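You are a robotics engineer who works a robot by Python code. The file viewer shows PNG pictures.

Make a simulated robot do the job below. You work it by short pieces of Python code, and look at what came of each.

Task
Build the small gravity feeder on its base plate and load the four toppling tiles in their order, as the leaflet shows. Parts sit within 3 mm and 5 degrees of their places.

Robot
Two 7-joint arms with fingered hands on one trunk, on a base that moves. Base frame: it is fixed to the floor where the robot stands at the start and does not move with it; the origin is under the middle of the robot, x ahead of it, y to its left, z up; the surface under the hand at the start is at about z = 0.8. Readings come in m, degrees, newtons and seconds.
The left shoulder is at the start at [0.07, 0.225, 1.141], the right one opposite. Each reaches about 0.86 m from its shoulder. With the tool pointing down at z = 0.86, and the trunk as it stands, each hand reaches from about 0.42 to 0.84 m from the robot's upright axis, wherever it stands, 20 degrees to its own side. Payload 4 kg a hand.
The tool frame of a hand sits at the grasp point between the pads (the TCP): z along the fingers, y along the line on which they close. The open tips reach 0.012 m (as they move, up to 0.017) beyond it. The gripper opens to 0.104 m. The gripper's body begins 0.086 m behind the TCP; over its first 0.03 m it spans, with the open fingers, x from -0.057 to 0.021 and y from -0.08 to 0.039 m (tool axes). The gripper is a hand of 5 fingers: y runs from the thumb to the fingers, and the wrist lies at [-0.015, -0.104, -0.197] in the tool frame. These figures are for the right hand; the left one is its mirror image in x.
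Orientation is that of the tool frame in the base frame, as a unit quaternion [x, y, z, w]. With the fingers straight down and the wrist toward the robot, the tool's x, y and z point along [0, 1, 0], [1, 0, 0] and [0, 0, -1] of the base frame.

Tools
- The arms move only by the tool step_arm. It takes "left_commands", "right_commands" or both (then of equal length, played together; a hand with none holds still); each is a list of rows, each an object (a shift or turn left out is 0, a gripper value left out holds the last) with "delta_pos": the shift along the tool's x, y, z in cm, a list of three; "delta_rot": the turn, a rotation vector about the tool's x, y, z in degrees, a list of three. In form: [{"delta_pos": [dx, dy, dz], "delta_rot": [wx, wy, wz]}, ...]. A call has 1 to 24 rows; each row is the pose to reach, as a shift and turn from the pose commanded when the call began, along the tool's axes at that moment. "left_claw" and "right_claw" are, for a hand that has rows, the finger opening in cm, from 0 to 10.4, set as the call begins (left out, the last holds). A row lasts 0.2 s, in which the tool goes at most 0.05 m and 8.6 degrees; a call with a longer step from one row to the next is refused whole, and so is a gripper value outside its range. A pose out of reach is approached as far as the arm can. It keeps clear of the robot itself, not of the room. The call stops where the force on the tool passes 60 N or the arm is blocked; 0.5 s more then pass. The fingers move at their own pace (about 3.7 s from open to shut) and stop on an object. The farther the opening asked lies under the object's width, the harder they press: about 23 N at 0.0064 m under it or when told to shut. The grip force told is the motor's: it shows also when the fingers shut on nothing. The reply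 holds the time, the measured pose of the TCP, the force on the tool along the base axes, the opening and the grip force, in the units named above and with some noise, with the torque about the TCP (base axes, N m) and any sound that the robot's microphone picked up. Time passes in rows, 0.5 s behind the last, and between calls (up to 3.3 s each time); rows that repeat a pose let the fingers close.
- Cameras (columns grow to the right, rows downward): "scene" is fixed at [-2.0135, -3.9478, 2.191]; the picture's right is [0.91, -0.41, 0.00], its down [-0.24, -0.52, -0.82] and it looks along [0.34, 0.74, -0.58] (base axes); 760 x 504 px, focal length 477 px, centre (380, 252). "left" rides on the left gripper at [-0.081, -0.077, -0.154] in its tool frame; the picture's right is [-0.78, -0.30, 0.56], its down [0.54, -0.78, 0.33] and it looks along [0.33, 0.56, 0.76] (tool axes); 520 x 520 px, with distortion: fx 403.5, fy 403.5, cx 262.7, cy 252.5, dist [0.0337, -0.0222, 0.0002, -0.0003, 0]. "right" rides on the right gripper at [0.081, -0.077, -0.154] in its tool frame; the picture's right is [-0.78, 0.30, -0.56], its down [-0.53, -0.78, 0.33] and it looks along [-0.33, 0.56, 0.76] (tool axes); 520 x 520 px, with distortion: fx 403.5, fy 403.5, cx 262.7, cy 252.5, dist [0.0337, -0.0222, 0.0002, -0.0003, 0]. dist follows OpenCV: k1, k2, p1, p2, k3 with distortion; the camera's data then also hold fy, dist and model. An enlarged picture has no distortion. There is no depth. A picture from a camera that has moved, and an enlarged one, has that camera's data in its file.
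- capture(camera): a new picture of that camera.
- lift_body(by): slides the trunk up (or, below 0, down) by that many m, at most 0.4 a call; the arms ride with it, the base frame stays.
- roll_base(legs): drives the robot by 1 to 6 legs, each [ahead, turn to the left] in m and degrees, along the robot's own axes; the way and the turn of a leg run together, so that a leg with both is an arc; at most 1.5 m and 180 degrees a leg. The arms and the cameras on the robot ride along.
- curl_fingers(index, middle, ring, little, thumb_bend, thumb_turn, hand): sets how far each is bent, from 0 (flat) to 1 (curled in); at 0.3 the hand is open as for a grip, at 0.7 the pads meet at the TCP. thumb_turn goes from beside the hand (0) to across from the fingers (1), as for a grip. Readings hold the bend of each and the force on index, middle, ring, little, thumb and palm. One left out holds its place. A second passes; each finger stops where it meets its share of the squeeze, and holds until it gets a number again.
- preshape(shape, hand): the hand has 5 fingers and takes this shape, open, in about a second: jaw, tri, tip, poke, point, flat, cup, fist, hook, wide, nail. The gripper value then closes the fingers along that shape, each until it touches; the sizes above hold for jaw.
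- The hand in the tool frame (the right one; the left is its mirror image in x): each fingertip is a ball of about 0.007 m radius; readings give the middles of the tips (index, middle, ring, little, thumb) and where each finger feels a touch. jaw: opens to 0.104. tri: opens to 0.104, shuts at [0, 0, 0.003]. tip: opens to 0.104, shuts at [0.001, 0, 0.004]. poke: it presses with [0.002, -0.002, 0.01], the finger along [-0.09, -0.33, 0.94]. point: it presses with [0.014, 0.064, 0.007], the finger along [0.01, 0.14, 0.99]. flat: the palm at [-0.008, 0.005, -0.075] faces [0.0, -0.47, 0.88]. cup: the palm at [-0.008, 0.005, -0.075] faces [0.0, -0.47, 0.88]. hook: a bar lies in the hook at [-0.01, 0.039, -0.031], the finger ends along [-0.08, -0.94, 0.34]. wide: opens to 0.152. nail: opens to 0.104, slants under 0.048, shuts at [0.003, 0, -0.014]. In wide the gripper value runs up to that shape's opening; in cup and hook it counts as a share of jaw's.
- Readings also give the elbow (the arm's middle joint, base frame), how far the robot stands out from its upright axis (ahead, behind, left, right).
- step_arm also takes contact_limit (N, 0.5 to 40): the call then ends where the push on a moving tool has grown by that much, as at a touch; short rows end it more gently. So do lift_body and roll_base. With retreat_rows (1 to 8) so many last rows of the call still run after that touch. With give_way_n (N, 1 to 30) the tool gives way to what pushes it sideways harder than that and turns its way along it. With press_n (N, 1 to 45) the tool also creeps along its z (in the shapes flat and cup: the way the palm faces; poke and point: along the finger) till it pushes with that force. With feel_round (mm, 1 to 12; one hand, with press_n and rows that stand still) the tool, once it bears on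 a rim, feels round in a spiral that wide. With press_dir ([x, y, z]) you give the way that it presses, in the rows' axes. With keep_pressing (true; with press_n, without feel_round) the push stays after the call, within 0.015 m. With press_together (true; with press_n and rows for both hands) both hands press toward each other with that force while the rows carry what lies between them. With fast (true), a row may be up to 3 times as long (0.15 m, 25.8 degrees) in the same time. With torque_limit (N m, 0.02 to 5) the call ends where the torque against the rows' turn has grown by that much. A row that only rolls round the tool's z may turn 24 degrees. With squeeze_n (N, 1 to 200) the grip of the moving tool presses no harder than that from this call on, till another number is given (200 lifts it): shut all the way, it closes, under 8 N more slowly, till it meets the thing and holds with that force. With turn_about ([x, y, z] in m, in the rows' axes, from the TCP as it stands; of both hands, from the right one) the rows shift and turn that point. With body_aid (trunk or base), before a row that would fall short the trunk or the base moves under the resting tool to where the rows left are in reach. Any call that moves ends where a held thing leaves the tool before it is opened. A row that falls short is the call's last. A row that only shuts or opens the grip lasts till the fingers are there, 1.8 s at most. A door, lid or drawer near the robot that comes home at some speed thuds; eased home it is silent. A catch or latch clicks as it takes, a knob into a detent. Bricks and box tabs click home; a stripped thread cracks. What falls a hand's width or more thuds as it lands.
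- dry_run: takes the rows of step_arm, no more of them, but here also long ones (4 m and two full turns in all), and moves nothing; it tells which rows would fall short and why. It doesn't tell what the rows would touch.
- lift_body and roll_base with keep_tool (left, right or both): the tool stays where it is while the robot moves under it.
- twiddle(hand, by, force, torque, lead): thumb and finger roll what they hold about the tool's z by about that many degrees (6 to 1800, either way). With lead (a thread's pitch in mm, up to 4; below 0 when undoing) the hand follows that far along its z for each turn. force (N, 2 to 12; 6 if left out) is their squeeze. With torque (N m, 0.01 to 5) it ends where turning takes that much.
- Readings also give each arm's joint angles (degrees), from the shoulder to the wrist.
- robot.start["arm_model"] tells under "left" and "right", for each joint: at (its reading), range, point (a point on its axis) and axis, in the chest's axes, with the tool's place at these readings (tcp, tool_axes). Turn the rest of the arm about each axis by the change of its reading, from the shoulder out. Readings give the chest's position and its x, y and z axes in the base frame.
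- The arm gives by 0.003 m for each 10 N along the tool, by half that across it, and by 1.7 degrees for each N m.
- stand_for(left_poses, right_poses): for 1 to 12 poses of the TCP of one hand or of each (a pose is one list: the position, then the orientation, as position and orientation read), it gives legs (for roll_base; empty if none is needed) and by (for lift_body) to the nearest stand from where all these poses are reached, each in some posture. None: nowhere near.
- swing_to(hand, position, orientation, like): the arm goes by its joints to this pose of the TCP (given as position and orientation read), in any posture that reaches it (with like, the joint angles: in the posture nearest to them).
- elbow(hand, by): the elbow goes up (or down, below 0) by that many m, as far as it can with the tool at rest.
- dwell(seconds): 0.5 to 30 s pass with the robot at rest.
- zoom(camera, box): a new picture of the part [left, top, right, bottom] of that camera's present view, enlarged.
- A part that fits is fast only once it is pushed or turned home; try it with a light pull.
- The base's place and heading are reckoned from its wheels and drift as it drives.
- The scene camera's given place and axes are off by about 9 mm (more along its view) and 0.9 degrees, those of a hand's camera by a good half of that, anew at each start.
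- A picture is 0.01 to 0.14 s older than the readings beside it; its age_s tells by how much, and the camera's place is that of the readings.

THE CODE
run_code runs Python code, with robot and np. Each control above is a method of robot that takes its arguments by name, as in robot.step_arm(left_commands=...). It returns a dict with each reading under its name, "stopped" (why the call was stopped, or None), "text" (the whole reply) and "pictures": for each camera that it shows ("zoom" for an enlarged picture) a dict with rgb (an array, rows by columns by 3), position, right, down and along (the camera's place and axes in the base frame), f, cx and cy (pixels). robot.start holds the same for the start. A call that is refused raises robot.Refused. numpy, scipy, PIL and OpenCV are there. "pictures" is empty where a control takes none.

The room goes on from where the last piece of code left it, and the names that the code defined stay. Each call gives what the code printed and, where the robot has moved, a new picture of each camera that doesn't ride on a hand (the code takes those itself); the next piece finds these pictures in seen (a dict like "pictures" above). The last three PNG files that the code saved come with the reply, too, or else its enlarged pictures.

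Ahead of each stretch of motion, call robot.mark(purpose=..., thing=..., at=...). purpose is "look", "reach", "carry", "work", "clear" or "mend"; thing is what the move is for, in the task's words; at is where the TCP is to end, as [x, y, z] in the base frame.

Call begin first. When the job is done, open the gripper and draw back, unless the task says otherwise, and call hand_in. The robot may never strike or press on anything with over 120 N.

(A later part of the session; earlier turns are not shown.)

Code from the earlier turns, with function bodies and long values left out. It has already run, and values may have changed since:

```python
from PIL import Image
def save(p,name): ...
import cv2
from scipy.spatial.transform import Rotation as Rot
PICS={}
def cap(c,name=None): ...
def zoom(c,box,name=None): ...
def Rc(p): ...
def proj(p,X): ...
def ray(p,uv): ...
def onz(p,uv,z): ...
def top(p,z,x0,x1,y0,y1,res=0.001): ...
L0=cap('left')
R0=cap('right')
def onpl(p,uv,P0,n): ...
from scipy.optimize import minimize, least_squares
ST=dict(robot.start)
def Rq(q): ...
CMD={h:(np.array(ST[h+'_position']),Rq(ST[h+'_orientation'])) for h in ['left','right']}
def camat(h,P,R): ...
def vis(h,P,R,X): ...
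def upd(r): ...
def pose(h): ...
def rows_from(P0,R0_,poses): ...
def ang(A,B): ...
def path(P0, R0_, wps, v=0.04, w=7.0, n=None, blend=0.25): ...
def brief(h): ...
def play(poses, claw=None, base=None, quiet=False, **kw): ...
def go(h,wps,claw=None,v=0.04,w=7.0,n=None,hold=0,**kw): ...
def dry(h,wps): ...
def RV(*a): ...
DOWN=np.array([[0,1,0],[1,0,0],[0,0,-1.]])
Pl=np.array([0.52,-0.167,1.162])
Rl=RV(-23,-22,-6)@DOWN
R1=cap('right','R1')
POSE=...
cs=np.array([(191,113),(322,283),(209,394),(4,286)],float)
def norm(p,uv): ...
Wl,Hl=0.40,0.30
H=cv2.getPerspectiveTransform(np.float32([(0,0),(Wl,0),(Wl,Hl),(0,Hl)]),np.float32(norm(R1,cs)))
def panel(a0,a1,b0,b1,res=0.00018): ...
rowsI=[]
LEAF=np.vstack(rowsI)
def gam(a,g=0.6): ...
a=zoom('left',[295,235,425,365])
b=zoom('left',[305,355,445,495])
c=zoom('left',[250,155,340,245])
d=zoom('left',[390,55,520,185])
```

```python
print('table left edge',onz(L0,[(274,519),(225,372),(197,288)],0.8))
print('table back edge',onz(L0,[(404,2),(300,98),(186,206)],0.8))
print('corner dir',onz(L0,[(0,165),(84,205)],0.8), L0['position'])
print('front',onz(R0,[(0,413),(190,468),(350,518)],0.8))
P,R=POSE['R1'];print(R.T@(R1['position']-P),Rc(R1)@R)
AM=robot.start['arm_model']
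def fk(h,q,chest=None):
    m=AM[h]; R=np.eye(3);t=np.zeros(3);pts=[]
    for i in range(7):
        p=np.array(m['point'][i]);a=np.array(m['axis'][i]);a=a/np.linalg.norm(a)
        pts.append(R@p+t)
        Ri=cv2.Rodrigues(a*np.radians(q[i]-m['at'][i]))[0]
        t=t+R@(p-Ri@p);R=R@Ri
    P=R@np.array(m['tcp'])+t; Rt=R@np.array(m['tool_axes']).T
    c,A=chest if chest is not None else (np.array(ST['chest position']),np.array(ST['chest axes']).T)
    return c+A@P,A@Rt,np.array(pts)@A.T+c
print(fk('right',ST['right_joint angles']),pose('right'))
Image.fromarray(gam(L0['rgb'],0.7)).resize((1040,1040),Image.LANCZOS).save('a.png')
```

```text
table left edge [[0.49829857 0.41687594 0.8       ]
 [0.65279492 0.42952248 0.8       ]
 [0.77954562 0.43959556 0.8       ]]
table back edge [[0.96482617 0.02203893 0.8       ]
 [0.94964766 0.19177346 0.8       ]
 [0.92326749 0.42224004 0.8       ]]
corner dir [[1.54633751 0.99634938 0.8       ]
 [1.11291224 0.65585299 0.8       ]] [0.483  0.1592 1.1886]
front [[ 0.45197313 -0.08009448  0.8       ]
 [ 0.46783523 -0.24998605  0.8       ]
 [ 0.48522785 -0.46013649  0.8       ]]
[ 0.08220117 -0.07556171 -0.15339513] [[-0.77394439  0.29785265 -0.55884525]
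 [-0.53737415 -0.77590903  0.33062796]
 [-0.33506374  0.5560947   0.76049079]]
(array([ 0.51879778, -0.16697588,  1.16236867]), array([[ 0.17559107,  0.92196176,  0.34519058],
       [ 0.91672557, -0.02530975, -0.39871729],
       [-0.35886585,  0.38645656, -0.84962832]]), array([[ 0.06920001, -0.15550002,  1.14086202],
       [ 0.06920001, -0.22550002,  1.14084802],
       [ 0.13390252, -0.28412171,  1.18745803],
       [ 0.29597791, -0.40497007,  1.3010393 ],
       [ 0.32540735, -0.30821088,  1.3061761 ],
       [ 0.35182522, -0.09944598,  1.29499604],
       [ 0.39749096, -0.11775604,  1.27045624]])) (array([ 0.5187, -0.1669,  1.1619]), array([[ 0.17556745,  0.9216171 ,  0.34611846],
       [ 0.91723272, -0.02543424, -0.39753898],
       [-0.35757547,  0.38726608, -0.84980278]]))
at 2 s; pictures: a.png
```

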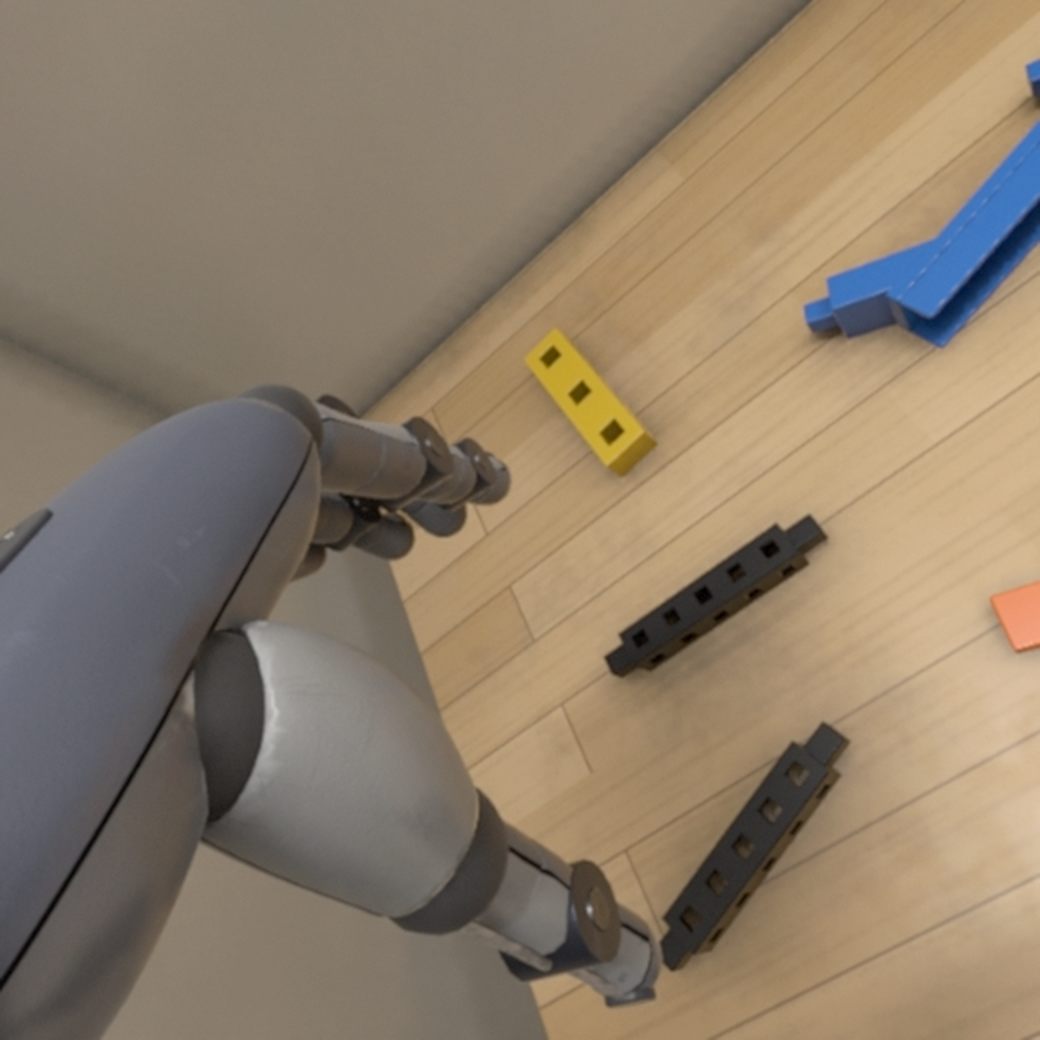

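```python
def logR(R): return cv2.Rodrigues(np.asarray(R,float))[0].ravel()
def jac(h,q,chest=None):
    P,R,pts=fk(h,q,chest);J=np.zeros((6,7))
    for i in range(7):
        q2=np.array(q,float);q2[i]+=0.05;P2,R2,_=fk(h,q2,chest)
        J[:,i]=np.r_[P2-P,logR(R2@R.T)]/np.radians(0.05)
    return P,R,pts,J
def sim(h,q,poses,chest=None,W=np.ones(7)):
    q=np.array(q,float);rg=np.array(AM[h]['range']);out=[]
    for Pt,Rt in poses:
        for it in range(6):
            P,R,pts,J=jac(h,q,chest);e=np.r_[Pt-P,logR(Rt@R.T)]
            w=W.copy()
            for k in range(3):
                Jw=J*w; dq=np.degrees(w*(Jw.T@np.linalg.solve(Jw@Jw.T+1e-4*np.eye(6),e)))
                bad=((q+dq<rg[:,0])&(q<=rg[:,0]+1e-6))|((q+dq>rg[:,1])&(q>=rg[:,1]-1e-6))
                if not bad.any():break
                w[bad]=0
            q=np.clip(q+dq*min(1,10/max(abs(dq).max(),1e-9)),rg[:,0],rg[:,1])
        P,R,pts=fk(h,q,chest); out.append((q.copy(),pts[3],np.linalg.norm(Pt-P),ang(R,Rt)))
    return out
o=sim('right',robot.start['right_joint angles'],path(*POSE['R0'],[(Pl,Rl)]))
print(o[-1],ST['right_joint angles'])
def Rz(a): return RV(0,0,a)
YB=4.5
HSL=Rz(YB)@np.array([[0,0,-1.],[1,0,0],[0,-1,0]]).T
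np.set_printoptions(suppress=True,precision=4,linewidth=160)
for dx,dz in[(0,0),(0,-0.08),(0.08,0)]:
    ch=(np.array([dx,0,1.1406+dz]),np.eye(3)); print('chest',ch[0])
    q=ST['left_joint angles'];cur=fk('left',q,ch)[:2]
    for nm,P,R in [('A',(0.65,0.23,0.81),Rz(4)@DOWN),('Ain',(0.68,-0.245,0.895),HSL),('B',(0.55,0.26,0.81),Rz(27)@DOWN),('Bin',(0.6,-0.25,0.895),HSL),('Y',(0.79,0.265,0.81),RV(0,-25,0)@Rz(-80)@DOWN),('Yin',(0.63,-0.247,0.93),RV(0,-25,0)@Rz(-86)@DOWN)]:
        o=sim('left',q,path(*cur,[(P,R)]),ch);q=o[-1][0];cur=(np.array(P),R)
        print(nm,q.round(0),o[-1][1].round(3),'err',round(o[-1][2],4),round(o[-1][3],1),'max elbow y',round(max(x[1][1] for x in o),3))
```

```text
(array([ 125.85919225,   36.21974703,  -98.13159068,  121.74163934,
         59.43061204, -101.45607968,   75.62123086]), array([ 0.29605729, -0.40458997,  1.30135202]), np.float64(1.1443916996305594e-16), np.float64(2.4526025654046356e-06)) [125.8, 36.3, -97.9, 122.0, 59.4, -101.7, 75.8]
chest [0.     0.     1.1406]
A [ 38.  25. -28.  87.  21. -78.  28.] [0.273 0.355 0.914] err 0.0 0.0 max elbow y 0.386
Ain [ 44. -23. -17.  35. 105. -21. -20.] [0.293 0.091 0.937] err 0.0 0.0 max elbow y 0.351
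B [ 27.  33. -30. 109.  12. -95.  57.] [0.215 0.397 0.898] err 0.0 0.0 max elbow y 0.397
Bin [ 34.  -9. -48.  64.  48.  -4.  62.] [0.262 0.16  0.88 ] err 0.0 0.0 max elbow y 0.393
Y [  77.   13. -144.    2.   16.   63.   62.] [0.383 0.286 1.053] err 0.0308 1.5 max elbow y 0.303
Yin [  87.  -23. -147.    2.   -1.   51.   96.] [0.368 0.086 1.11 ] err 0.1442 1.8 max elbow y 0.284
chest [0.     0.     1.0606]
A [ 46.  26. -27.  91.  24. -88.  28.] [0.298 0.359 0.863] err 0.0 0.0 max elbow y 0.386
Ain [ 43. -22. -19.  52.  65. -21.  25.] [0.29  0.094 0.852] err 0.0 0.0 max elbow y 0.355
B [  32.   25.  -19.  114.    8. -109.   45.] [0.246 0.357 0.814] err 0.0 0.0 max elbow y 0.357
Bin [ 28. -21. -27.  75.  38. -25.  51.] [0.228 0.1   0.799] err 0.0 0.0 max elbow y 0.352
Y [  83.   13.  -40.    2.   88.  -69. -112.] [0.393 0.288 1.034] err 0.0155 0.4 max elbow y 0.31
Yin [ 96. -23. -97.   2. 128. -59. -77.] [0.364 0.078 1.089] err 0.1388 1.7 max elbow y 0.284
chest [0.08   0.     1.1406]
A [ 27.  31. -26. 106.  20. -84.  34.] [0.297 0.385 0.892] err 0.0 0.0 max elbow y 0.392
Ain [ 29. -13. -37.  65.  67. -11.  31.] [0.319 0.138 0.87 ] err 0.0 0.0 max elbow y 0.381
B [   9.   22.  -13.  126.   -1. -101.   43.] [0.217 0.344 0.84 ] err 0.0 0.0 max elbow y 0.344
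Bin [ 13. -15. -36.  82.  39. -16.  48.] [0.238 0.128 0.837] err 0.0 0.0 max elbow y 0.339
Y [ 59.  35. -53.  52.  98. -57. -92.] [0.395 0.402 1.008] err 0.0 0.0 max elbow y 0.402
Yin [ 73. -10. -73.  70.  53. -60. -17.] [0.459 0.148 1.053] err 0.0 0.0 max elbow y 0.407
at 2 s; pictures: none, as the robot has not moved
```

```python
import time
V={}
def hires(h,name,n=4):
    s=520//n; tiles=[]
    for j in range(n):
        for i in range(n):
            b=np.array([i*s-2,j*s-2,(i+1)*s+2,(j+1)*s+2]); 
            if b[0]<0:b[[0,2]]+=2
            if b[1]<0:b[[1,3]]+=2
            if b[2]>520:b[[0,2]]-=2
            if b[3]>520:b[[1,3]]-=2
            tiles.append(zoom(h,b))
    base=cap(h); F=403.5*n; cx=(262.7+.5)*n-.5; cy=(252.5+.5)*n-.5; N=520*n
    K=np.array([[403.5,0,262.7],[0,403.5,252.5],[0,0,1]]);K2=np.array([[F,0,cx],[0,F,cy],[0,0,1]])
    m1,m2=cv2.initUndistortRectifyMap(K,np.array(base['dist']),None,K2,(N,N),cv2.CV_32FC1)
    low=cv2.remap(np.asarray(base['rgb']).astype(np.uint8),m1,m2,cv2.INTER_CUBIC,borderMode=cv2.BORDER_REPLICATE)
    out=low.copy()
    for z in tiles:
        k=F/z['f']; M=np.array([[k,0,cx-k*z['cx']],[0,k,cy-k*z['cy']]])
        im=cv2.warpAffine(np.asarray(z['rgb']).astype(np.uint8),M,(N,N),flags=cv2.INTER_CUBIC,borderMode=cv2.BORDER_REPLICATE)
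        mk=cv2.warpAffine(np.ones(z['rgb'].shape[:2],np.uint8),M,(N,N),flags=cv2.INTER_NEAREST)>0
        g=low[mk].mean(0)/np.maximum(im[mk].mean(0),1)
        out[mk]=np.clip(im[mk]*g,0,255)
    p=dict(rgb=out,low=low,position=base['position'],right=base['right'],down=base['down'],along=base['along'],f=F,cx=cx,cy=cy,hand=h,tool=pose(h),cmd=CMD[h],fk=fk(h,ST[h+'_joint angles'])[:2],tips=np.array(ST[h+'_fingertips']),given=(base['position'],Rc(base)))
    V[name]=p; return p
t=time.time()
hires('left','L0');hires('right','R1');print(time.time()-t)
Image.fromarray(V['L0']['rgb']).resize((1040,1040),Image.LANCZOS).save('a.png')
for nm in V:
  for (x,y) in [(1100,700),(1700,400),(1300,1100),(1400,1600),(300,1400),(600,600),(200,900)]:
    a=cv2.cvtColor(V[nm]['rgb'],cv2.COLOR_RGB2GRAY)[y:y+256,x:x+256].astype(np.float32);b=cv2.cvtColor(V[nm]['low'],cv2.COLOR_RGB2GRAY)[y:y+256,x:x+256].astype(np.float32)
    try:
        cc,M=cv2.findTransformECC(cv2.GaussianBlur(a,(0,0),2.5),b,np.eye(2,3,dtype=np.float32),cv2.MOTION_TRANSLATION);print(nm,x,y,round(cc,3),M[:,2])
    except Exception as e: print('fail')
z=zoom('left',[100,100,230,230]);print(z['f'],z['cx'],z['cy'])
```

```text
38.442667961120605
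L0 1100 700 0.981 [-1.481  -1.0633]
L0 1700 400 0.992 [-1.1338 -0.4517]
L0 1300 1100 0.998 [-0.903  -0.9113]
L0 1400 1600 0.998 [-1.0213 -1.279 ]
L0 300 1400 0.993 [-1.6079 -2.5153]
L0 600 600 0.989 [-1.2759 -1.1055]
L0 200 900 0.996 [-0.0709 -0.7899]
R1 1100 700 0.984 [-1.3911 -1.0772]
R1 1700 400 0.378 [ 1.1026 -0.2557]
R1 1300 1100 0.997 [-1.293  -0.6214]
R1 1400 1600 0.99 [-1.301  -1.2608]
R1 300 1400 0.962 [-1.3021 -1.0448]
R1 600 600 0.99 [-1.1732 -1.1779]
R1 200 900 0.989 [-1.2106 -1.2752]
1620.7 650.3 609.8
at 2 s; pictures: a.png
```

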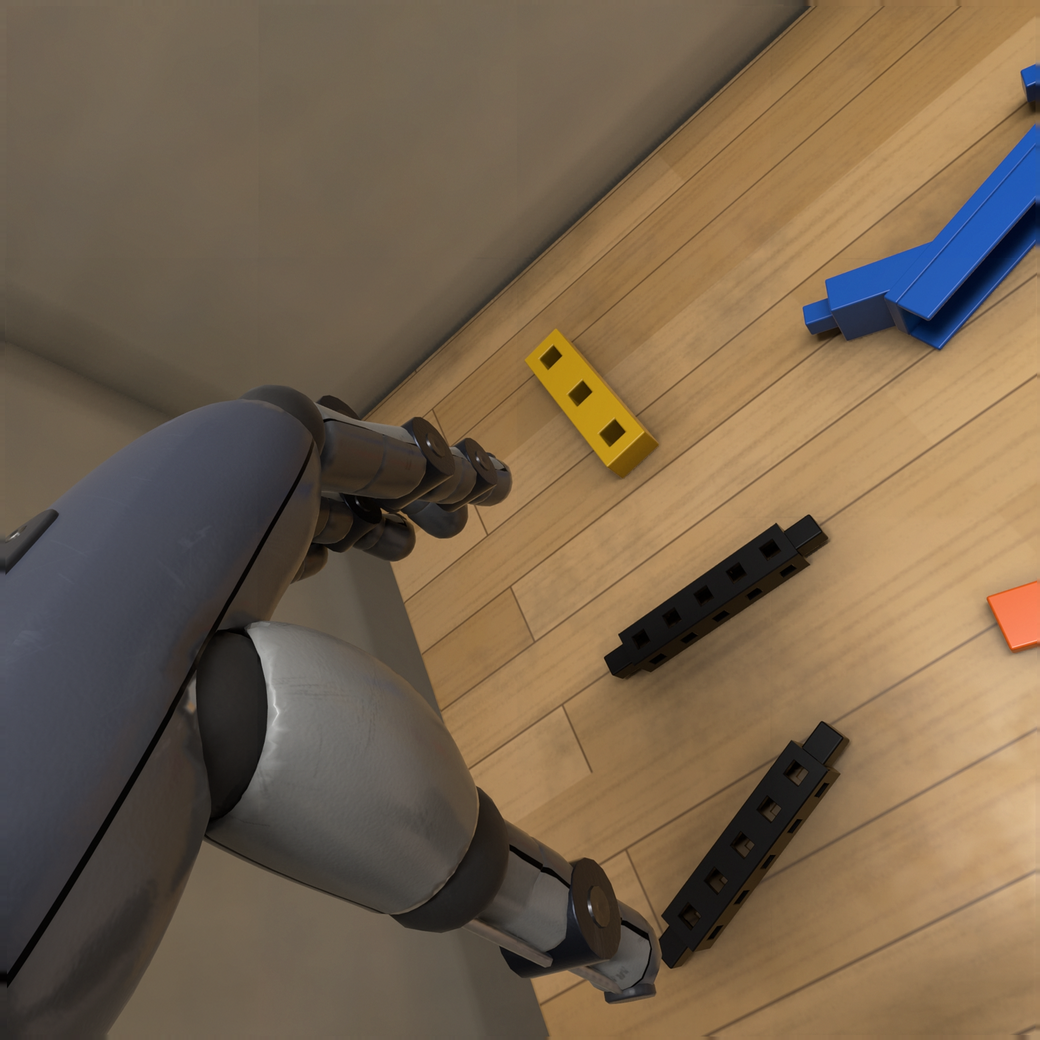

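```python
def Ry(a): return RV(0,a,0)
def Rx(a): return RV(a,0,0)
def fr(x,y): x=np.array(x,float);y=np.array(y,float);x/=np.linalg.norm(x);y=y-x*(x@y);y/=np.linalg.norm(y);return np.array([x,y,np.cross(x,y)]).T
def simseq(h,seq,ch=None,q=None):
    q=ST[h+'_joint angles'] if q is None else q;cur=fk(h,q,ch)[:2]
    for nm,P,R in seq:
        o=sim(h,q,path(*cur,[(P,R)]),ch);q=o[-1][0];cur=(np.array(P),R)
        print('  ',nm,q.round(0),'el',o[-1][1].round(3),'wr',fk(h,q,ch)[2][5].round(3),'err',round(max(x[2] for x in o),4),round(max(x[3] for x in o),1),'el ymax',round(max(x[1][1] for x in o),3),'min|J6|',round(min(abs(x[0][5]) for x in o)))
    return q
HSR=Rz(YB)@fr((0,0,1),(0,-1,0))
CH=Rz(YB)@fr((0,-.616,-.79),(0,.79,-.616))
TL=Rz(YB)@fr((0,.79,-.616),(1,0,0))@Ry(20)
seqL=[('A',(0.65,0.245,0.813),Rz(4)@DOWN@Ry(25)),('Ain',(0.68,-0.245,0.877),HSL@Ry(25)),('B',(0.54,0.275,0.813),Rz(27)@DOWN@Ry(25)),('Bin',(0.6,-0.25,0.877),HSL@Ry(25)),('Y',(0.795,0.265,0.813),Rz(-80)@DOWN@Ry(20)),('Yin',(0.635,-0.247,0.93),Rz(-86)@DOWN@Ry(20))]
seqR=[('obs',(0.55,-0.42,0.97),Rz(30)@DOWN),('S',(0.57,0.03,0.813),Rz(33)@DOWN@Ry(-30)),('Sin',(0.655,-0.39,0.85),HSR@Ry(-30)),('up',(0.62,-0.3,0.95),DOWN),('C',(0.765,0.0,0.82),Rz(20)@DOWN),('Cin',(0.645,-0.31,0.95),CH),('up',(0.56,-0.25,0.95),DOWN),('G',(0.785,-0.156,0.81),Rz(-102)@DOWN@Ry(20)),('T',(0.655,-0.39,0.9),TL),('O',(0.57,0.11,0.81),Rz(-10)@DOWN@Ry(20)),('T',(0.655,-0.39,0.9),TL),('W',(0.505,-0.225,0.81),Rz(16)@DOWN@Ry(20)),('T',(0.655,-0.39,0.9),TL),('P',(0.57,-0.10,0.81),Rz(101)@DOWN@Ry(20)),('T',(0.655,-0.39,0.9),TL)]
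for dx in [0.08,0.11]:
    ch=(np.array([dx,0,1.1406]),np.eye(3));print(dx)
    simseq('left',seqL,ch);simseq('right',seqR,ch)
```

```text
0.08
   A [ 37.  30. -45. 103.   5. -97.  34.] el [0.338 0.38  0.918] wr [0.551 0.168 0.998] err 0.0 0.0 el ymax 0.393 min|J6| 97
   Ain [ 30. -17. -34.  72.  16. -37.  62.] el [0.323 0.119 0.88 ] wr [ 0.561 -0.069  0.947] err 0.0 0.0 el ymax 0.376 min|J6| 37
   B [  16.   17.  -24.  118.  -23. -115.   29.] el [0.256 0.314 0.841] wr [0.479 0.165 0.998] err 0.0 0.0 el ymax 0.32 min|J6| 39
   Bin [ 13. -23. -32.  89.   6. -43.  55.] el [0.233 0.086 0.852] wr [ 0.481 -0.074  0.947] err 0.0 0.0 el ymax 0.308 min|J6| 43
   Y [ 59.  28. -39.  46.  80. -68. -88.] el [0.414 0.366 1.001] wr [0.724 0.359 1.003] err 0.0 0.0 el ymax 0.367 min|J6| 44
   Yin [ 67. -16. -59.  64.  48. -69. -26.] el [0.441 0.118 1.027] wr [ 0.575 -0.147  1.121] err 0.0 0.0 el ymax 0.368 min|J6| 67
   obs [ 111.   91. -106.  107.  100.  -59.  -15.] el [ 0.166 -0.555  1.141] wr [ 0.467 -0.485  1.167] err 0.0 0.0 el ymax -0.415 min|J6| 59
   S [  85.    6. -112.  105.   33.  -85.   70.] el [ 0.478 -0.242  1.103] wr [0.436 0.045 0.991] err 0.0 0.0 el ymax -0.242 min|J6| 51
   Sin [ 40.  64. -69. 113.  -7. -80. 172.] el [ 0.259 -0.513  1.02 ] wr [ 0.469 -0.3    0.936] err 0.0 0.0 el ymax -0.248 min|J6| 80
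   up [ 75.  68. -71. 115.  60. -71.  49.] el [ 0.288 -0.524  1.111] wr [ 0.516 -0.315  1.147] err 0.0 0.0 el ymax -0.514 min|J6| 59
   C [ 72.  12. -81.  64.  50. -56.  38.] el [ 0.461 -0.276  1.041] wr [ 0.672 -0.05   1.017] err 0.0 0.0 el ymax -0.276 min|J6| 56
   Cin [ 104.   83. -127.  117.    3.   -1.  -44.] el [ 0.21  -0.55   1.143] wr [ 0.454 -0.398  1.026] err 0.0 0.0 el ymax -0.281 min|J6| 1
   up [ 89.  69. -87. 130.  58. -74.  65.] el [ 0.287 -0.526  1.138] wr [ 0.456 -0.265  1.147] err 0.0 0.0 el ymax -0.525 min|J6| 2
   G [ 73.  -2. -83.  33.  37. -97. 145.] el [ 0.466 -0.195  1.049] wr [ 0.727 -0.037  0.99 ] err 0.0 0.0 el ymax -0.195 min|J6| 75
   T [ 90.  68. -99. 105.  50. -62.  40.] el [ 0.292 -0.523  1.139] wr [ 0.547 -0.352  1.092] err 0.0 0.0 el ymax -0.206 min|J6| 62
   O [ 68.  10. -94. 102.  26. -81. 115.] el [ 0.453 -0.262  1.014] wr [0.453 0.048 0.99 ] err 0.0 0.0 el ymax -0.262 min|J6| 62
   T [  91.   68. -100.  105.   50.  -61.   40.] el [ 0.293 -0.523  1.141] wr [ 0.547 -0.352  1.092] err 0.0 0.0 el ymax -0.27 min|J6| 61
   W [  75.   78. -105.  125.   54.  -28.   53.] el [ 0.235 -0.543  1.113] wr [ 0.427 -0.332  0.99 ] err 0.0 0.0 el ymax -0.525 min|J6| 28
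   T [  91.   68. -100.  105.   50.  -61.   40.] el [ 0.293 -0.523  1.14 ] wr [ 0.547 -0.352  1.092] err 0.0 0.0 el ymax -0.523 min|J6| 30
   P [ 76.  30. -93.  72. 124. -75. -63.] el [ 0.435 -0.375  1.067] wr [ 0.67  -0.187  0.99 ] err 0.0 0.0 el ymax -0.375 min|J6| 50
   T [  95.   68. -105.  105.   51.  -60.   41.] el [ 0.294 -0.523  1.148] wr [ 0.547 -0.352  1.092] err 0.0 0.0 el ymax -0.381 min|J6| 49
0.11
   A [  34.   33.  -45.  110.    5. -100.   36.] el [0.352 0.391 0.913] wr [0.551 0.168 0.998] err 0.0 0.0 el ymax 0.398 min|J6| 100
   Ain [ 26. -16. -36.  79.  12. -39.  66.] el [0.332 0.124 0.865] wr [ 0.561 -0.069  0.947] err 0.0 0.0 el ymax 0.387 min|J6| 39
   B [  10.   14.  -21.  124.  -28. -115.   24.] el [0.256 0.299 0.828] wr [0.479 0.165 0.998] err 0.0 0.0 el ymax 0.304 min|J6| 42
   Bin [  7. -23. -34.  94.   3. -44.  56.] el [0.235 0.086 0.846] wr [ 0.481 -0.074  0.947] err 0.0 0.0 el ymax 0.292 min|J6| 44
   Y [ 53.  33. -38.  59.  80. -68. -82.] el [0.416 0.394 0.984] wr [0.724 0.359 1.003] err 0.0 0.0 el ymax 0.394 min|J6| 45
   Yin [ 64. -15. -60.  72.  45. -72. -21.] el [0.468 0.125 1.013] wr [ 0.575 -0.147  1.121] err 0.0 0.0 el ymax 0.395 min|J6| 67
   obs [ 113.   96. -106.  113.   99.  -61.  -15.] el [ 0.167 -0.555  1.129] wr [ 0.467 -0.485  1.167] err 0.0 0.0 el ymax -0.415 min|J6| 61
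   S [  84.    5. -113.  110.   33.  -89.   73.] el [ 0.508 -0.237  1.1  ] wr [0.436 0.045 0.991] err 0.0 0.0 el ymax -0.237 min|J6| 52
   Sin [ 31.  66. -62. 118. -10. -82. 172.] el [ 0.265 -0.52   1.018] wr [ 0.469 -0.3    0.936] err 0.0 0.0 el ymax -0.243 min|J6| 82
   up [ 66.  71. -61. 122.  59. -74.  50.] el [ 0.298 -0.531  1.099] wr [ 0.516 -0.315  1.147] err 0.0 0.0 el ymax -0.521 min|J6| 60
   C [ 67.  15. -75.  74.  43. -62.  40.] el [ 0.479 -0.293  1.017] wr [ 0.672 -0.05   1.017] err 0.0 0.0 el ymax -0.293 min|J6| 62
   Cin [ 115.   88. -139.  122.   35.   -2.  -79.] el [ 0.21  -0.554  1.138] wr [ 0.454 -0.398  1.026] err 0.0002 0.0 el ymax -0.297 min|J6| 2
   up [ 95.  72. -94. 136.  58. -74.  69.] el [ 0.299 -0.533  1.15 ] wr [ 0.456 -0.265  1.147] err 0.0001 0.0 el ymax -0.532 min|J6| 3
   G [  74.    6.  -88.   50.   43. -102.  153.] el [ 0.497 -0.238  1.05 ] wr [ 0.727 -0.037  0.99 ] err 0.0 0.0 el ymax -0.238 min|J6| 75
   T [  97.   72. -108.  112.   49.  -61.   43.] el [ 0.301 -0.532  1.15 ] wr [ 0.547 -0.352  1.092] err 0.0 0.0 el ymax -0.246 min|J6| 61
   O [ 71.   9. -99. 107.  27. -83. 122.] el [ 0.489 -0.258  1.029] wr [0.453 0.048 0.99 ] err 0.0 0.0 el ymax -0.258 min|J6| 62
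   T [  99.   72. -109.  112.   49.  -61.   44.] el [ 0.302 -0.532  1.153] wr [ 0.547 -0.352  1.092] err 0.0 0.0 el ymax -0.266 min|J6| 61
   W [  82.   81. -115.  130.   47.  -27.   59.] el [ 0.248 -0.548  1.123] wr [ 0.427 -0.332  0.99 ] err 0.0 0.0 el ymax -0.533 min|J6| 27
   T [  99.   72. -109.  112.   49.  -61.   44.] el [ 0.302 -0.532  1.152] wr [ 0.547 -0.352  1.092] err 0.0 0.0 el ymax -0.532 min|J6| 29
   P [  79.   34. -100.   81.  127.  -69.  -61.] el [ 0.458 -0.394  1.085] wr [ 0.67  -0.187  0.99 ] err 0.0 0.0 el ymax -0.394 min|J6| 47
   T [ 103.   71. -114.  112.   50.  -60.   45.] el [ 0.303 -0.531  1.16 ] wr [ 0.547 -0.352  1.092] err 0.0 0.0 el ymax -0.4 min|J6| 46
at 2 s; pictures: none, as the robot has not moved
```

```python
pa=PICS['L0p1'];pb=PICS['L0p2']
A=onz(pa,[(57,329),(373,105),(414,162),(91,388)],0.82);print(A,np.linalg.norm(A-np.roll(A,1,0),axis=1),A.mean(0))
B=onz(pb,[(616-520,386),(860-520,60),(926-520,112),(676-520,452)],0.82);print(B,np.linalg.norm(B-np.roll(B,1,0),axis=1),B.mean(0))
Y=onz(PICS['L0y'],[(70,662-520),(161,570-520),(415,868-520),(309,969-520)],0.82);print(Y,np.linalg.norm(Y-np.roll(Y,1,0),axis=1),Y.mean(0))
print(onz(R0,[(261,278),(244,341),(240,247.5),(208.5,347),(234,235),(194,356)],0.82))
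print(onz(PICS['R1b'],[(52.5,129),(201,282),(271,307),(343,216),(314,459),(359,206),(329,492)],0.82))
pts=np.array([(0.56,-0.2,0.8),(0.71,-0.185,0.82),(0.73,-0.42,.82),(0.58,-0.43,0.82),(0.67,-0.24,0.97),(0.595,-0.25,0.97),(0.55,-0.1,0.8)])
for yaw in [20,30,45,60]:
  for k in range(1):
    P0=np.array([0.54,-0.42,0.97]);R0m=Rz(yaw)@DOWN
    def f(x):
        P=P0+x[:3];R=Rot.from_rotvec(x[3:]).as_matrix()@R0m
        return np.r_[np.minimum(vis('right',P,R,pts)-12,0)*0.1,x[:3]*5,x[3:]*1.0]
    s=least_squares(f,np.zeros(6));x=s.x;P=P0+x[:3];R=Rot.from_rotvec(x[3:]).as_matrix()@R0m
    print(yaw,round(s.cost,3),P,np.degrees(x[3:]).round(0),camat('right',P,R)['position'],proj(camat('right',P,R),pts).round(0).tolist())
```

```text
[[0.6495 0.2969 0.82  ]
 [0.658  0.1995 0.82  ]
 [0.6401 0.198  0.82  ]
 [0.6311 0.2946 0.82  ]] [0.0186 0.0978 0.018  0.0969] [0.6447 0.2472 0.82  ]
[[0.5232 0.3294 0.82  ]
 [0.565  0.2412 0.82  ]
 [0.5487 0.2331 0.82  ]
 [0.506  0.3208 0.82  ]] [0.0193 0.0976 0.0182 0.0976] [0.5357 0.2811 0.82  ]
[[0.8488 0.2838 0.82  ]
 [0.8544 0.2557 0.82  ]
 [0.7477 0.236  0.82  ]
 [0.742  0.2639 0.82  ]] [0.1087 0.0287 0.1084 0.0285] [0.7982 0.2598 0.82  ]
[[ 0.6767 -0.242   0.82  ]
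 [ 0.5966 -0.2489  0.82  ]
 [ 0.6964 -0.2023  0.82  ]
 [ 0.5715 -0.2131  0.82  ]
 [ 0.7066 -0.1891  0.82  ]
 [ 0.5563 -0.2024  0.82  ]]
[[ 0.6773 -0.2403  0.82  ]
 [ 0.6443 -0.3354  0.82  ]
 [ 0.6482 -0.3793  0.82  ]
 [ 0.7139 -0.4155  0.82  ]
 [ 0.5893 -0.4256  0.82  ]
 [ 0.725  -0.4263  0.82  ]
 [ 0.5777 -0.439   0.82  ]]
20 0.081 [ 0.5514 -0.4465  0.9866] [12.  6. 16.] [ 0.4634 -0.4545  1.1561] [[65.0, 164.0], [194.0, 111.0], [322.0, 275.0], [208.0, 355.0], [230.0, 29.0], [145.0, 48.0], [11.0, 90.0]]
30 0.009 [ 0.5303 -0.4197  0.9716] [0. 1. 7.] [ 0.4229 -0.3992  1.1285] [[71.0, 122.0], [211.0, 85.0], [321.0, 276.0], [214.0, 349.0], [293.0, 18.0], [215.0, 25.0], [11.0, 22.0]]
45 0.001 [ 0.5425 -0.4253  0.9726] [-1. -2. -1.] [ 0.4255 -0.4147  1.1235] [[74.0, 114.0], [218.0, 97.0], [308.0, 296.0], [189.0, 355.0], [302.0, 35.0], [225.0, 29.0], [29.0, 14.0]]
60 0.015 [ 0.5517 -0.435   0.9821] [-3. -6. -4.] [ 0.4257 -0.4437  1.1257] [[105.0, 105.0], [242.0, 121.0], [290.0, 323.0], [160.0, 351.0], [328.0, 71.0], [257.0, 46.0], [87.0, 11.0]]
at 2 s; pictures: none, as the robot has not moved
```

```python
robot.mark(purpose='reach',thing='first black post',at=[0.645,0.242,0.812])
r=upd(robot.roll_base(legs=[[0.09,0]])); print(r['text'])
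for h in CMD: CMD[h]=pose(h)
hires('left','L1');hires('right','R2')
def show(*names,size=900,g=1.0):
    Image.fromarray(np.hstack([cv2.resize(gam(V[n]['rgb'],g),(size,size),interpolation=cv2.INTER_AREA) for n in names])).save('a.png')
show('L1','R2',size=780)
```

```text
t: 3.4
left_position: [0.6543, 0.2414, 1.0341]
left_orientation: [0.707, 0.707, -0.001, -0.001]
left_force: [-0.2, -0.2, -1.5]
left_wrist_torque: [0.01, 0.03, -0.01]
left_width: 0.1037
left_grip_force: 0.0
left_shape: jaw
left_bend: [0.3, 0.3, 0.3, 0.3, 0.3, 0.97]
left_finger forces: [0.0, 0.1, 0.0, 0.0, 0.1, 0.0]
left_fingertips: [[-0.0062, 0.058, 0.0033], [0.0109, 0.0587, 0.0035], [0.0282, 0.06, -0.0003], [0.0426, 0.0575, -0.0197], [0.0002, -0.0589, 0.0013]]
left_joint angles: [54.5, 30.4, -19.6, 110.3, 37.4, -113.6, 29.2]
left_elbow: [0.4071, 0.3865, 0.9895]
right_position: [0.6136, -0.1663, 1.1605]
right_orientation: [0.715, 0.643, -0.006, 0.272]
right_force: [1.8, 0.7, 0.0]
right_wrist_torque: [0.02, 0.04, -0.03]
right_width: 0.1041
right_grip_force: 0.0
right_shape: jaw
right_bend: [0.3, 0.3, 0.3, 0.3, 0.3, 0.97]
right_finger forces: [0.1, 0.0, 0.0, 0.0, 0.1, 0.0]
right_fingertips: [[0.0056, 0.0583, 0.0031], [-0.0112, 0.0595, 0.0037], [-0.0279, 0.0591, 0.0001], [-0.0427, 0.0578, -0.0187], [0.0003, -0.0587, 0.002]]
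right_joint angles: [125.8, 36.4, -97.9, 122.1, 59.4, -101.7, 75.8]
right_elbow: [0.3873, -0.4056, 1.3039]
trunk travel left (down, up): [-0.636, 0.304]
robot x, y, heading: [0.0869, -0.0008, 0.0]
stands out: [0.64, 0.27, 0.462, 0.471]
chest position: [0.0943, 0.0004, 1.1408]
chest axes: [[1.0, 0.0012, -0.0029], [-0.0012, 1.0, 0.0], [0.0029, 0.0, 1.0]]
at 3 s; pictures: scene, a.png
```

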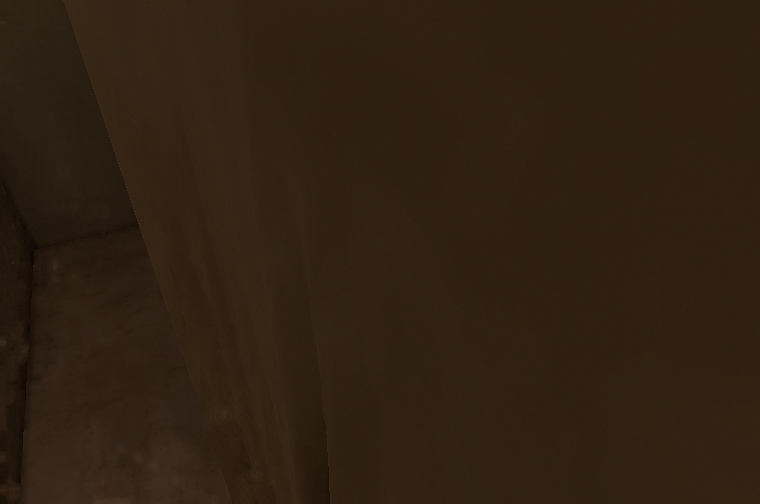

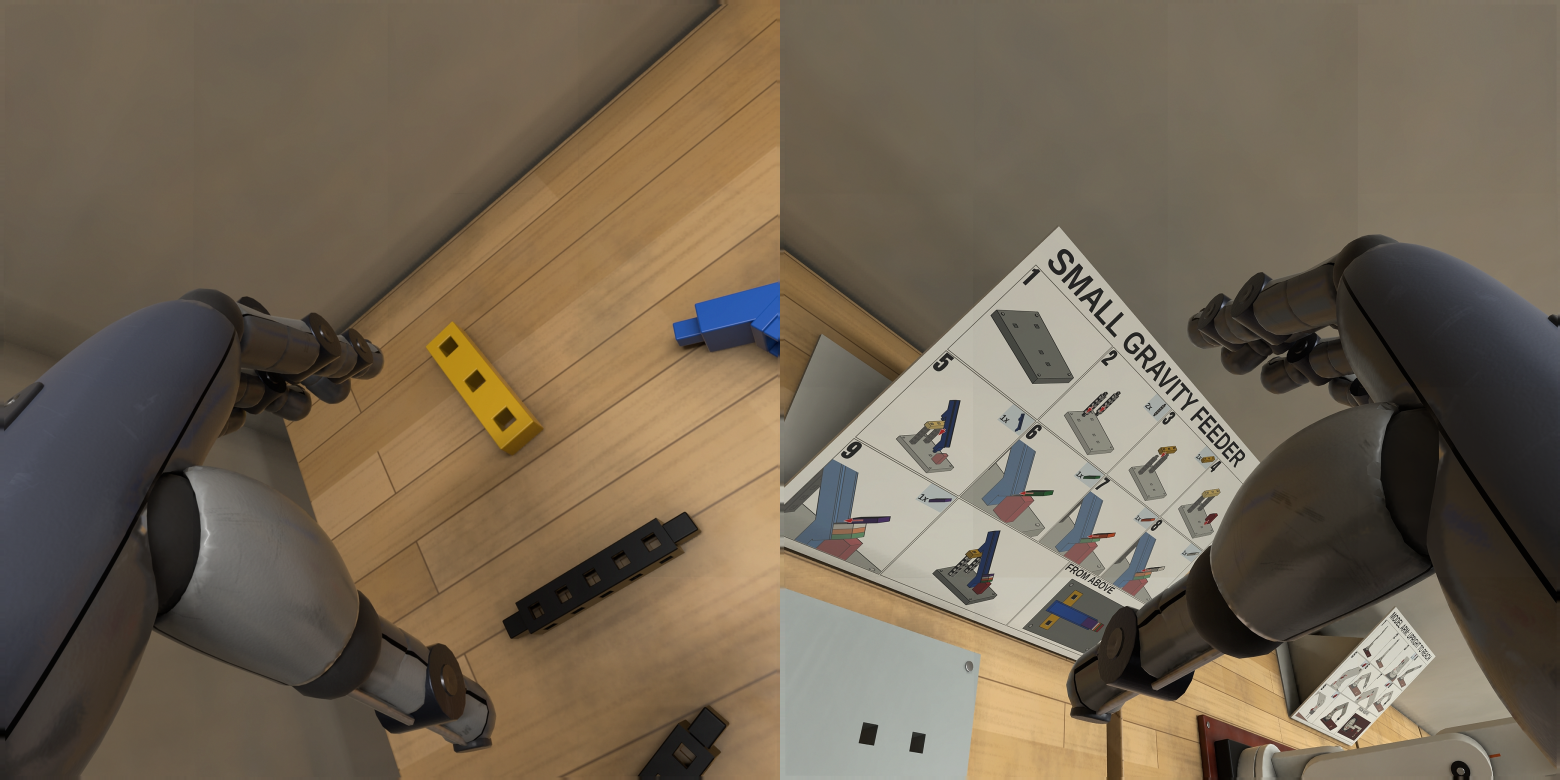

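```python
def go2(wl,wr,claw=None,v=0.04,w=7.0,**kw):
    n=max(len(path(*CMD['left'],wl,v,w)),len(path(*CMD['right'],wr,v,w)))
    return play({'left':path(*CMD['left'],wl,v,w,n),'right':path(*CMD['right'],wr,v,w,n)},claw,**kw)
TILT=22
RA=Rz(5.2)@DOWN@Ry(TILT); PA=np.array([0.6455,0.241,0.812])
Pobs=np.array([0.548,-0.435,0.97]);Robs=Rz(50)@DOWN
simseq('left',[('pre',PA-RA[:,2]*0.075,RA)]);simseq('right',[('obs',Pobs,Robs)])
robot.mark(purpose='reach',thing='first black post',at=PA.tolist())
r=upd(robot.preshape(shape='tri',hand='left'))
for h in CMD: CMD[h]=pose(h); brief(h)
print(r['chest position'],r['chest axes'],r['robot x, y, heading'])
r=go2([(PA-RA[:,2]*0.075,RA)],[(Pobs,Robs)],claw={'left':4.5})
print(r['text'])
hires('left','L2');hires('right','R3');show('L2','R3',size=780)
```

```text
pre [  44.   28.  -45.  110.   10. -109.   36.] el [0.382 0.369 0.938] wr [0.55  0.144 1.07 ] err 0.0 0.0 el ymax 0.387 min|J6| 109
   obs [ 112.   90. -107.   99.  116.  -67.  -45.] el [ 0.184 -0.555  1.142] wr [ 0.492 -0.525  1.167] err 0.0 0.0 el ymax -0.415 min|J6| 60
left t 4.3 P [0.6511 0.2398 1.0357] q [0.707, 0.707, 0.0, 0.0] F [0.2, 0.1, 0.1] T [0.02, 0.04, -0.02] w 0.1021 g 0.0 ff [0.1, 0.1, 0.0, 0.0, 0.0, 0.1] J [54.6, 30.4, -19.6, 110.3, 37.4, -113.6, 29.2] stop None
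right t 4.3 P [ 0.61   -0.1656  1.161 ] q [0.715, 0.643, -0.004, 0.274] F [1.4, 0.1, -0.8] T [0.02, -0.01, 0.0] w 0.1041 g 0.0 ff [0.0, 0.0, 0.0, 0.0, 0.0, 0.0] J [125.8, 36.4, -97.9, 122.1, 59.4, -101.7, 75.8] stop None
[0.0902, -0.0005, 1.1406] [[1.0, 0.0012, -0.0002], [-0.0012, 1.0, 0.0], [0.0002, 0.0, 1.0]] [0.0867, -0.0008, 0.0]
left t 6.6 P [0.6514 0.2273 0.9945] q [0.7, 0.713, 0.029, -0.035] F [-0.8, 0.1, 0.2] T [-0.02, 0.03, -0.02] w 0.0256 g 17.8 ff [0.0, 0.0, 0.0, 0.0, 0.1, 0.0] J [54.6, 35.4, -31.8, 112.0, 37.2, -108.3, 36.3] stop stopped in row 5 (left hand): the arm was blocked (forearm on something outside); the commanded pose is now the measured one
right t 6.6 P [ 0.5937 -0.2356  1.1134] q [0.642, 0.737, -0.004, 0.211] F [-0.9, -0.1, 0.2] T [0.03, 0.03, -0.01] w 0.1042 g 0.0 ff [0.0, 0.0, 0.1, 0.0, 0.1, 0.0] J [122.1, 59.0, -97.6, 130.4, 61.1, -84.0, 57.4] stop stopped in row 5 (left hand): the arm was blocked (forearm on something outside); the commanded pose is now the measured one
t: 6.6
left_position: [0.6514, 0.2273, 0.9945]
left_orientation: [0.7, 0.713, 0.029, -0.035]
left_force: [-0.8, 0.1, 0.2]
left_wrist_torque: [-0.02, 0.03, -0.02]
left_width: 0.0256
left_grip_force: 17.8
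left_shape: tri
left_bend: [0.65, 0.64, 1.0, 1.0, 0.63, 1.0]
left_finger forces: [0.0, 0.0, 0.0, 0.0, 0.1, 0.0]
left_fingertips: [[-0.0077, 0.0156, 0.0018], [0.0092, 0.0176, 0.0011], [0.0239, -0.0056, -0.0639], [0.0362, -0.0057, -0.0702], [-0.0022, -0.0062, -0.0018]]
left_joint angles: [54.6, 35.4, -31.8, 112.0, 37.2, -108.3, 36.3]
left_elbow: [0.3944, 0.4072, 0.9945]
right_position: [0.5937, -0.2356, 1.1134]
right_orientation: [0.642, 0.737, -0.004, 0.211]
right_force: [-0.9, -0.1, 0.2]
right_wrist_torque: [0.03, 0.03, -0.01]
right_width: 0.1042
right_grip_force: 0.0
right_shape: jaw
right_bend: [0.3, 0.3, 0.3, 0.3, 0.3, 0.97]
right_finger forces: [0.0, 0.0, 0.1, 0.0, 0.1, 0.0]
right_fingertips: [[0.0056, 0.0583, 0.0031], [-0.0112, 0.0595, 0.0037], [-0.0279, 0.0591, 0.0001], [-0.0427, 0.0578, -0.0187], [0.0003, -0.0587, 0.002]]
right_joint angles: [122.1, 59.0, -97.6, 130.4, 61.1, -84.0, 57.4]
right_elbow: [0.3213, -0.4971, 1.2371]
left joints allow a turn about the tool's z of: [200.0, -140.0]
right joints allow a turn about the tool's z of: [120.0, -220.0]
the left forearm leant on something, up to 59 N
trunk travel left (down, up): [-0.635, 0.305]
robot x, y, heading: [0.0867, -0.0008, -0.1]
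stands out: [0.619, 0.27, 0.485, 0.565]
chest position: [0.0895, -0.0011, 1.1403]
chest axes: [[1.0, 0.0, 0.0], [0.0, 1.0, 0.0014], [0.0, -0.0014, 1.0]]
hardest press of base, trunk or arm so far: 49 N
stops so far: 1
stopped in row 5 (left hand): the arm was blocked (forearm on something outside); the commanded pose is now the measured one
at 7 s; hardest press of base, trunk or arm so far: 49 N; pictures: scene, a.png
```

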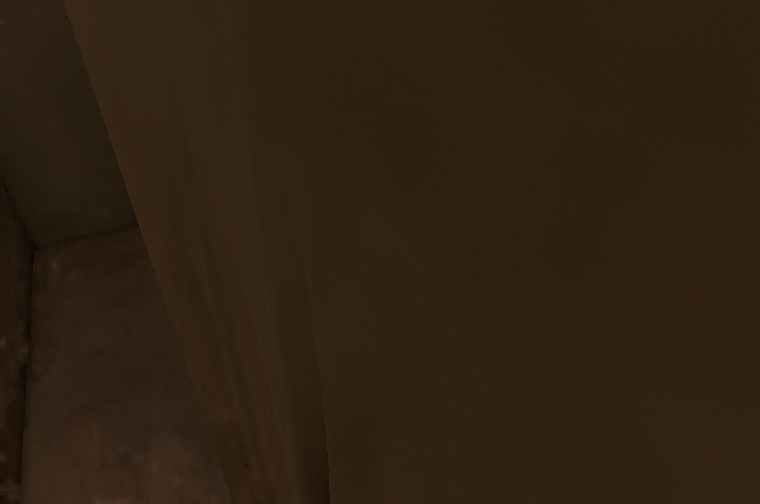

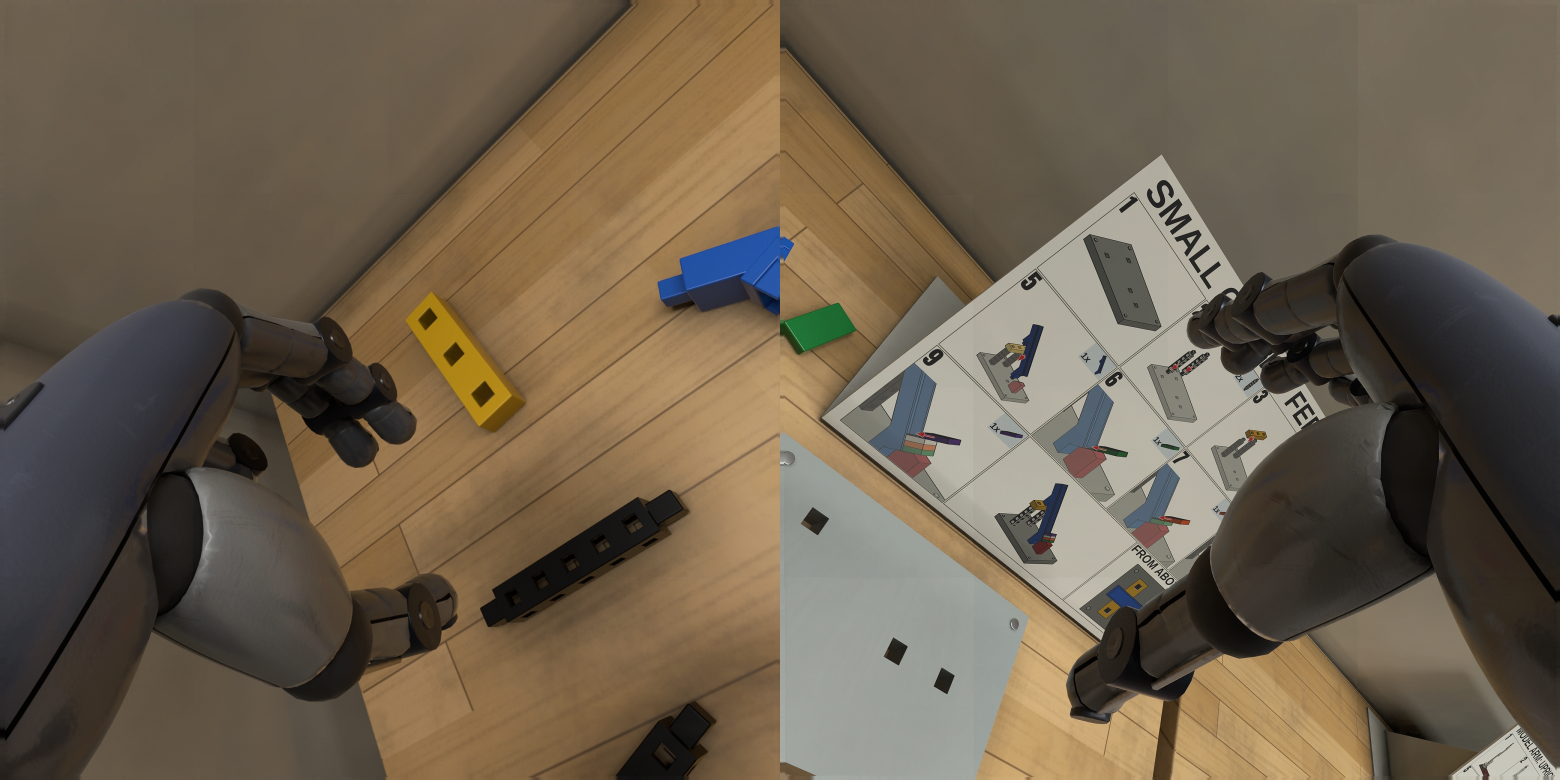

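```python
def chest(dz=0): return (np.array(ST['chest position'])+[0,0,dz],np.array(ST['chest axes']).T)
def selfm(h,q,ch,steps,ds=4):
    q=np.array(q,float);P,R,_=fk(h,q,ch);out=[];prev=None
    for sgn in(-1,1):
        qq=q.copy();prev=None;l=[]
        for i in range(steps):
            J=jac(h,qq,ch)[3];n=np.linalg.svd(J)[2][-1]
            if prev is None: n=n*np.sign(n[2])*sgn
            elif n@prev<0:n=-n
            prev=n;o=sim(h,qq+ds*n,[(P,R)],ch)[-1];qq=o[0];l.append(o)
        out=l[::-1] if sgn<0 else out+l
    return out
o=sim('right',[125.8,36.4,-97.9,122.1,59.4,-101.7,75.8],path(*fk('right',[125.8,36.4,-97.9,122.1,59.4,-101.7,75.8])[:2],[pose('right')]));print(o[-1][0],ST['right_joint angles'])
RB=Rz(25.6)@DOWN@Ry(TILT);PB=np.array([0.538,0.276,0.812])
for dz in[0.11]:
  ch=chest(dz)
  for nm,P,R in [('preA',PA-RA[:,2]*0.075,RA),('A',PA,RA),('preB',PB-RB[:,2]*0.05,RB),('B',PB,RB),('Ain',np.array((0.68,-0.245,0.877)),HSL@Ry(22)),('Bin',np.array((0.6,-0.25,0.877)),HSL@Ry(22))]:
    q=sim('left',ST['left_joint angles'],path(*fk('left',ST['left_joint angles'],ch)[:2],[(P,R)]),ch)[-1][0]
    print(nm)
    for o in selfm('left',q,ch,4,12): print('    ',o[0].round(0),o[1].round(3))
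p=V['L2'];im=p['rgb'].copy();P,R=p['tool']
for t in p['tips']:
    X=P+R@t;u=proj(p,X);cv2.circle(im,tuple(int(a) for a in u),int(p['f']*0.007/((X-p['position'])@p['along'])),(0,255,0),2)
Image.fromarray(im[800:1900,600:1500]).save('a.png')
```

```text
[122.4766  59.0803 -98.2723 130.3235  60.919  -83.6058  57.4746] [122.1, 59.0, -97.6, 130.4, 61.1, -84.0, 57.4]
preA
     [ 61.  38. -85. 101.  23. -88.  66.] [0.4   0.411 1.122]
     [ 55.  37. -77. 101.  20. -90.  61.] [0.388 0.408 1.098]
     [ 49.  36. -69. 101.  15. -91.  56.] [0.376 0.401 1.075]
     [ 44.  34. -61. 101.  11. -93.  51.] [0.363 0.392 1.052]
     [ 34.  27. -47. 101.   2. -94.  39.] [0.337 0.362 1.009]
     [ 29.  23. -40. 101.  -3. -94.  33.] [0.324 0.342 0.99 ]
     [ 26.  18. -34. 101.  -8. -93.  27.] [0.312 0.318 0.973]
     [ 22.  13. -27. 101. -13. -92.  21.] [0.3   0.291 0.959]
A
     [ 54.  39. -86.  94.  17. -79.  67.] [0.379 0.416 1.095]
     [ 48.  38. -78.  94.  14. -80.  62.] [0.365 0.413 1.074]
     [ 43.  37. -69.  94.  10. -81.  57.] [0.351 0.407 1.053]
     [ 37.  35. -61.  94.   6. -82.  52.] [0.336 0.398 1.032]
     [ 27.  29. -46.  94.  -2. -82.  41.] [0.307 0.369 0.993]
     [ 23.  24. -38.  94.  -6. -82.  35.] [0.293 0.349 0.976]
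     [ 19.  20. -31.  94. -11. -81.  29.] [0.28  0.325 0.96 ]
     [ 16.  14. -25.  94. -15. -79.  22.] [0.268 0.298 0.947]
preB
     [  51.   44.  -82.  114.   20. -105.   85.] [0.355 0.441 1.096]
     [  45.   43.  -74.  114.   16. -106.   80.] [0.341 0.437 1.075]
     [  38.   42.  -67.  114.   12. -108.   75.] [0.326 0.431 1.054]
     [  33.   40.  -60.  114.    7. -109.   70.] [0.311 0.422 1.034]
     [  22.   33.  -46.  114.   -3. -109.   58.] [0.28  0.394 0.994]
     [  18.   29.  -40.  114.   -9. -108.   52.] [0.265 0.375 0.976]
     [  14.   25.  -34.  114.  -14. -107.   46.] [0.25  0.352 0.96 ]
     [  11.   20.  -28.  114.  -20. -105.   39.] [0.236 0.326 0.946]
B
     [ 46.  45. -83. 110.  15. -99.  86.] [0.336 0.446 1.081]
     [  39.   45.  -75.  110.   12. -100.   81.] [0.321 0.442 1.062]
     [  33.   43.  -67.  110.    8. -101.   76.] [0.304 0.436 1.043]
     [  27.   41.  -60.  110.    3. -101.   71.] [0.288 0.427 1.024]
     [  17.   35.  -45.  110.   -6. -101.   60.] [0.254 0.4   0.987]
     [  12.   30.  -38.  110.  -11. -100.   54.] [0.237 0.38  0.97 ]
     [  9.  26. -32. 110. -16. -98.  48.] [0.221 0.357 0.954]
     [  5.  20. -26. 110. -21. -96.  42.] [0.206 0.33  0.941]
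Ain
     [ 36.  -8. -58.  55.   6. -11.  97.] [0.359 0.164 0.994]
     [ 35.  -9. -54.  55.  12. -11.  88.] [0.353 0.159 0.991]
     [ 33. -10. -51.  55.  18. -12.  78.] [0.346 0.153 0.987]
     [ 32. -11. -47.  55.  24. -12.  68.] [0.339 0.147 0.984]
     [ 28. -15. -38.  55.  33. -15.  49.] [0.323 0.129 0.979]
     [ 26. -17. -33.  55.  36. -17.  40.] [0.313 0.118 0.978]
     [ 25. -20. -27.  55.  39. -19.  30.] [0.304 0.104 0.979]
     [ 23. -23. -21.  55.  40. -21.  22.] [0.295 0.089 0.981]
Bin
     [ 25.  -4. -59.  73. -12. -20. 109.] [0.308 0.187 0.958]
     [ 22.  -5. -55.  73.  -7. -20. 100.] [0.295 0.178 0.953]
     [ 20.  -7. -51.  73.  -2. -19.  90.] [0.282 0.168 0.949]
     [ 18.  -9. -47.  73.   3. -19.  80.] [0.271 0.158 0.946]
     [ 13. -14. -39.  73.  13. -20.  61.] [0.248 0.134 0.945]
     [ 11. -16. -35.  73.  17. -21.  51.] [0.236 0.121 0.946]
     [  9. -19. -31.  73.  21. -23.  42.] [0.225 0.106 0.949]
     [  7. -23. -26.  73.  25. -24.  32.] [0.215 0.089 0.954]
at 7 s; hardest press of base, trunk or arm so far: 49 N; pictures: a.png
```

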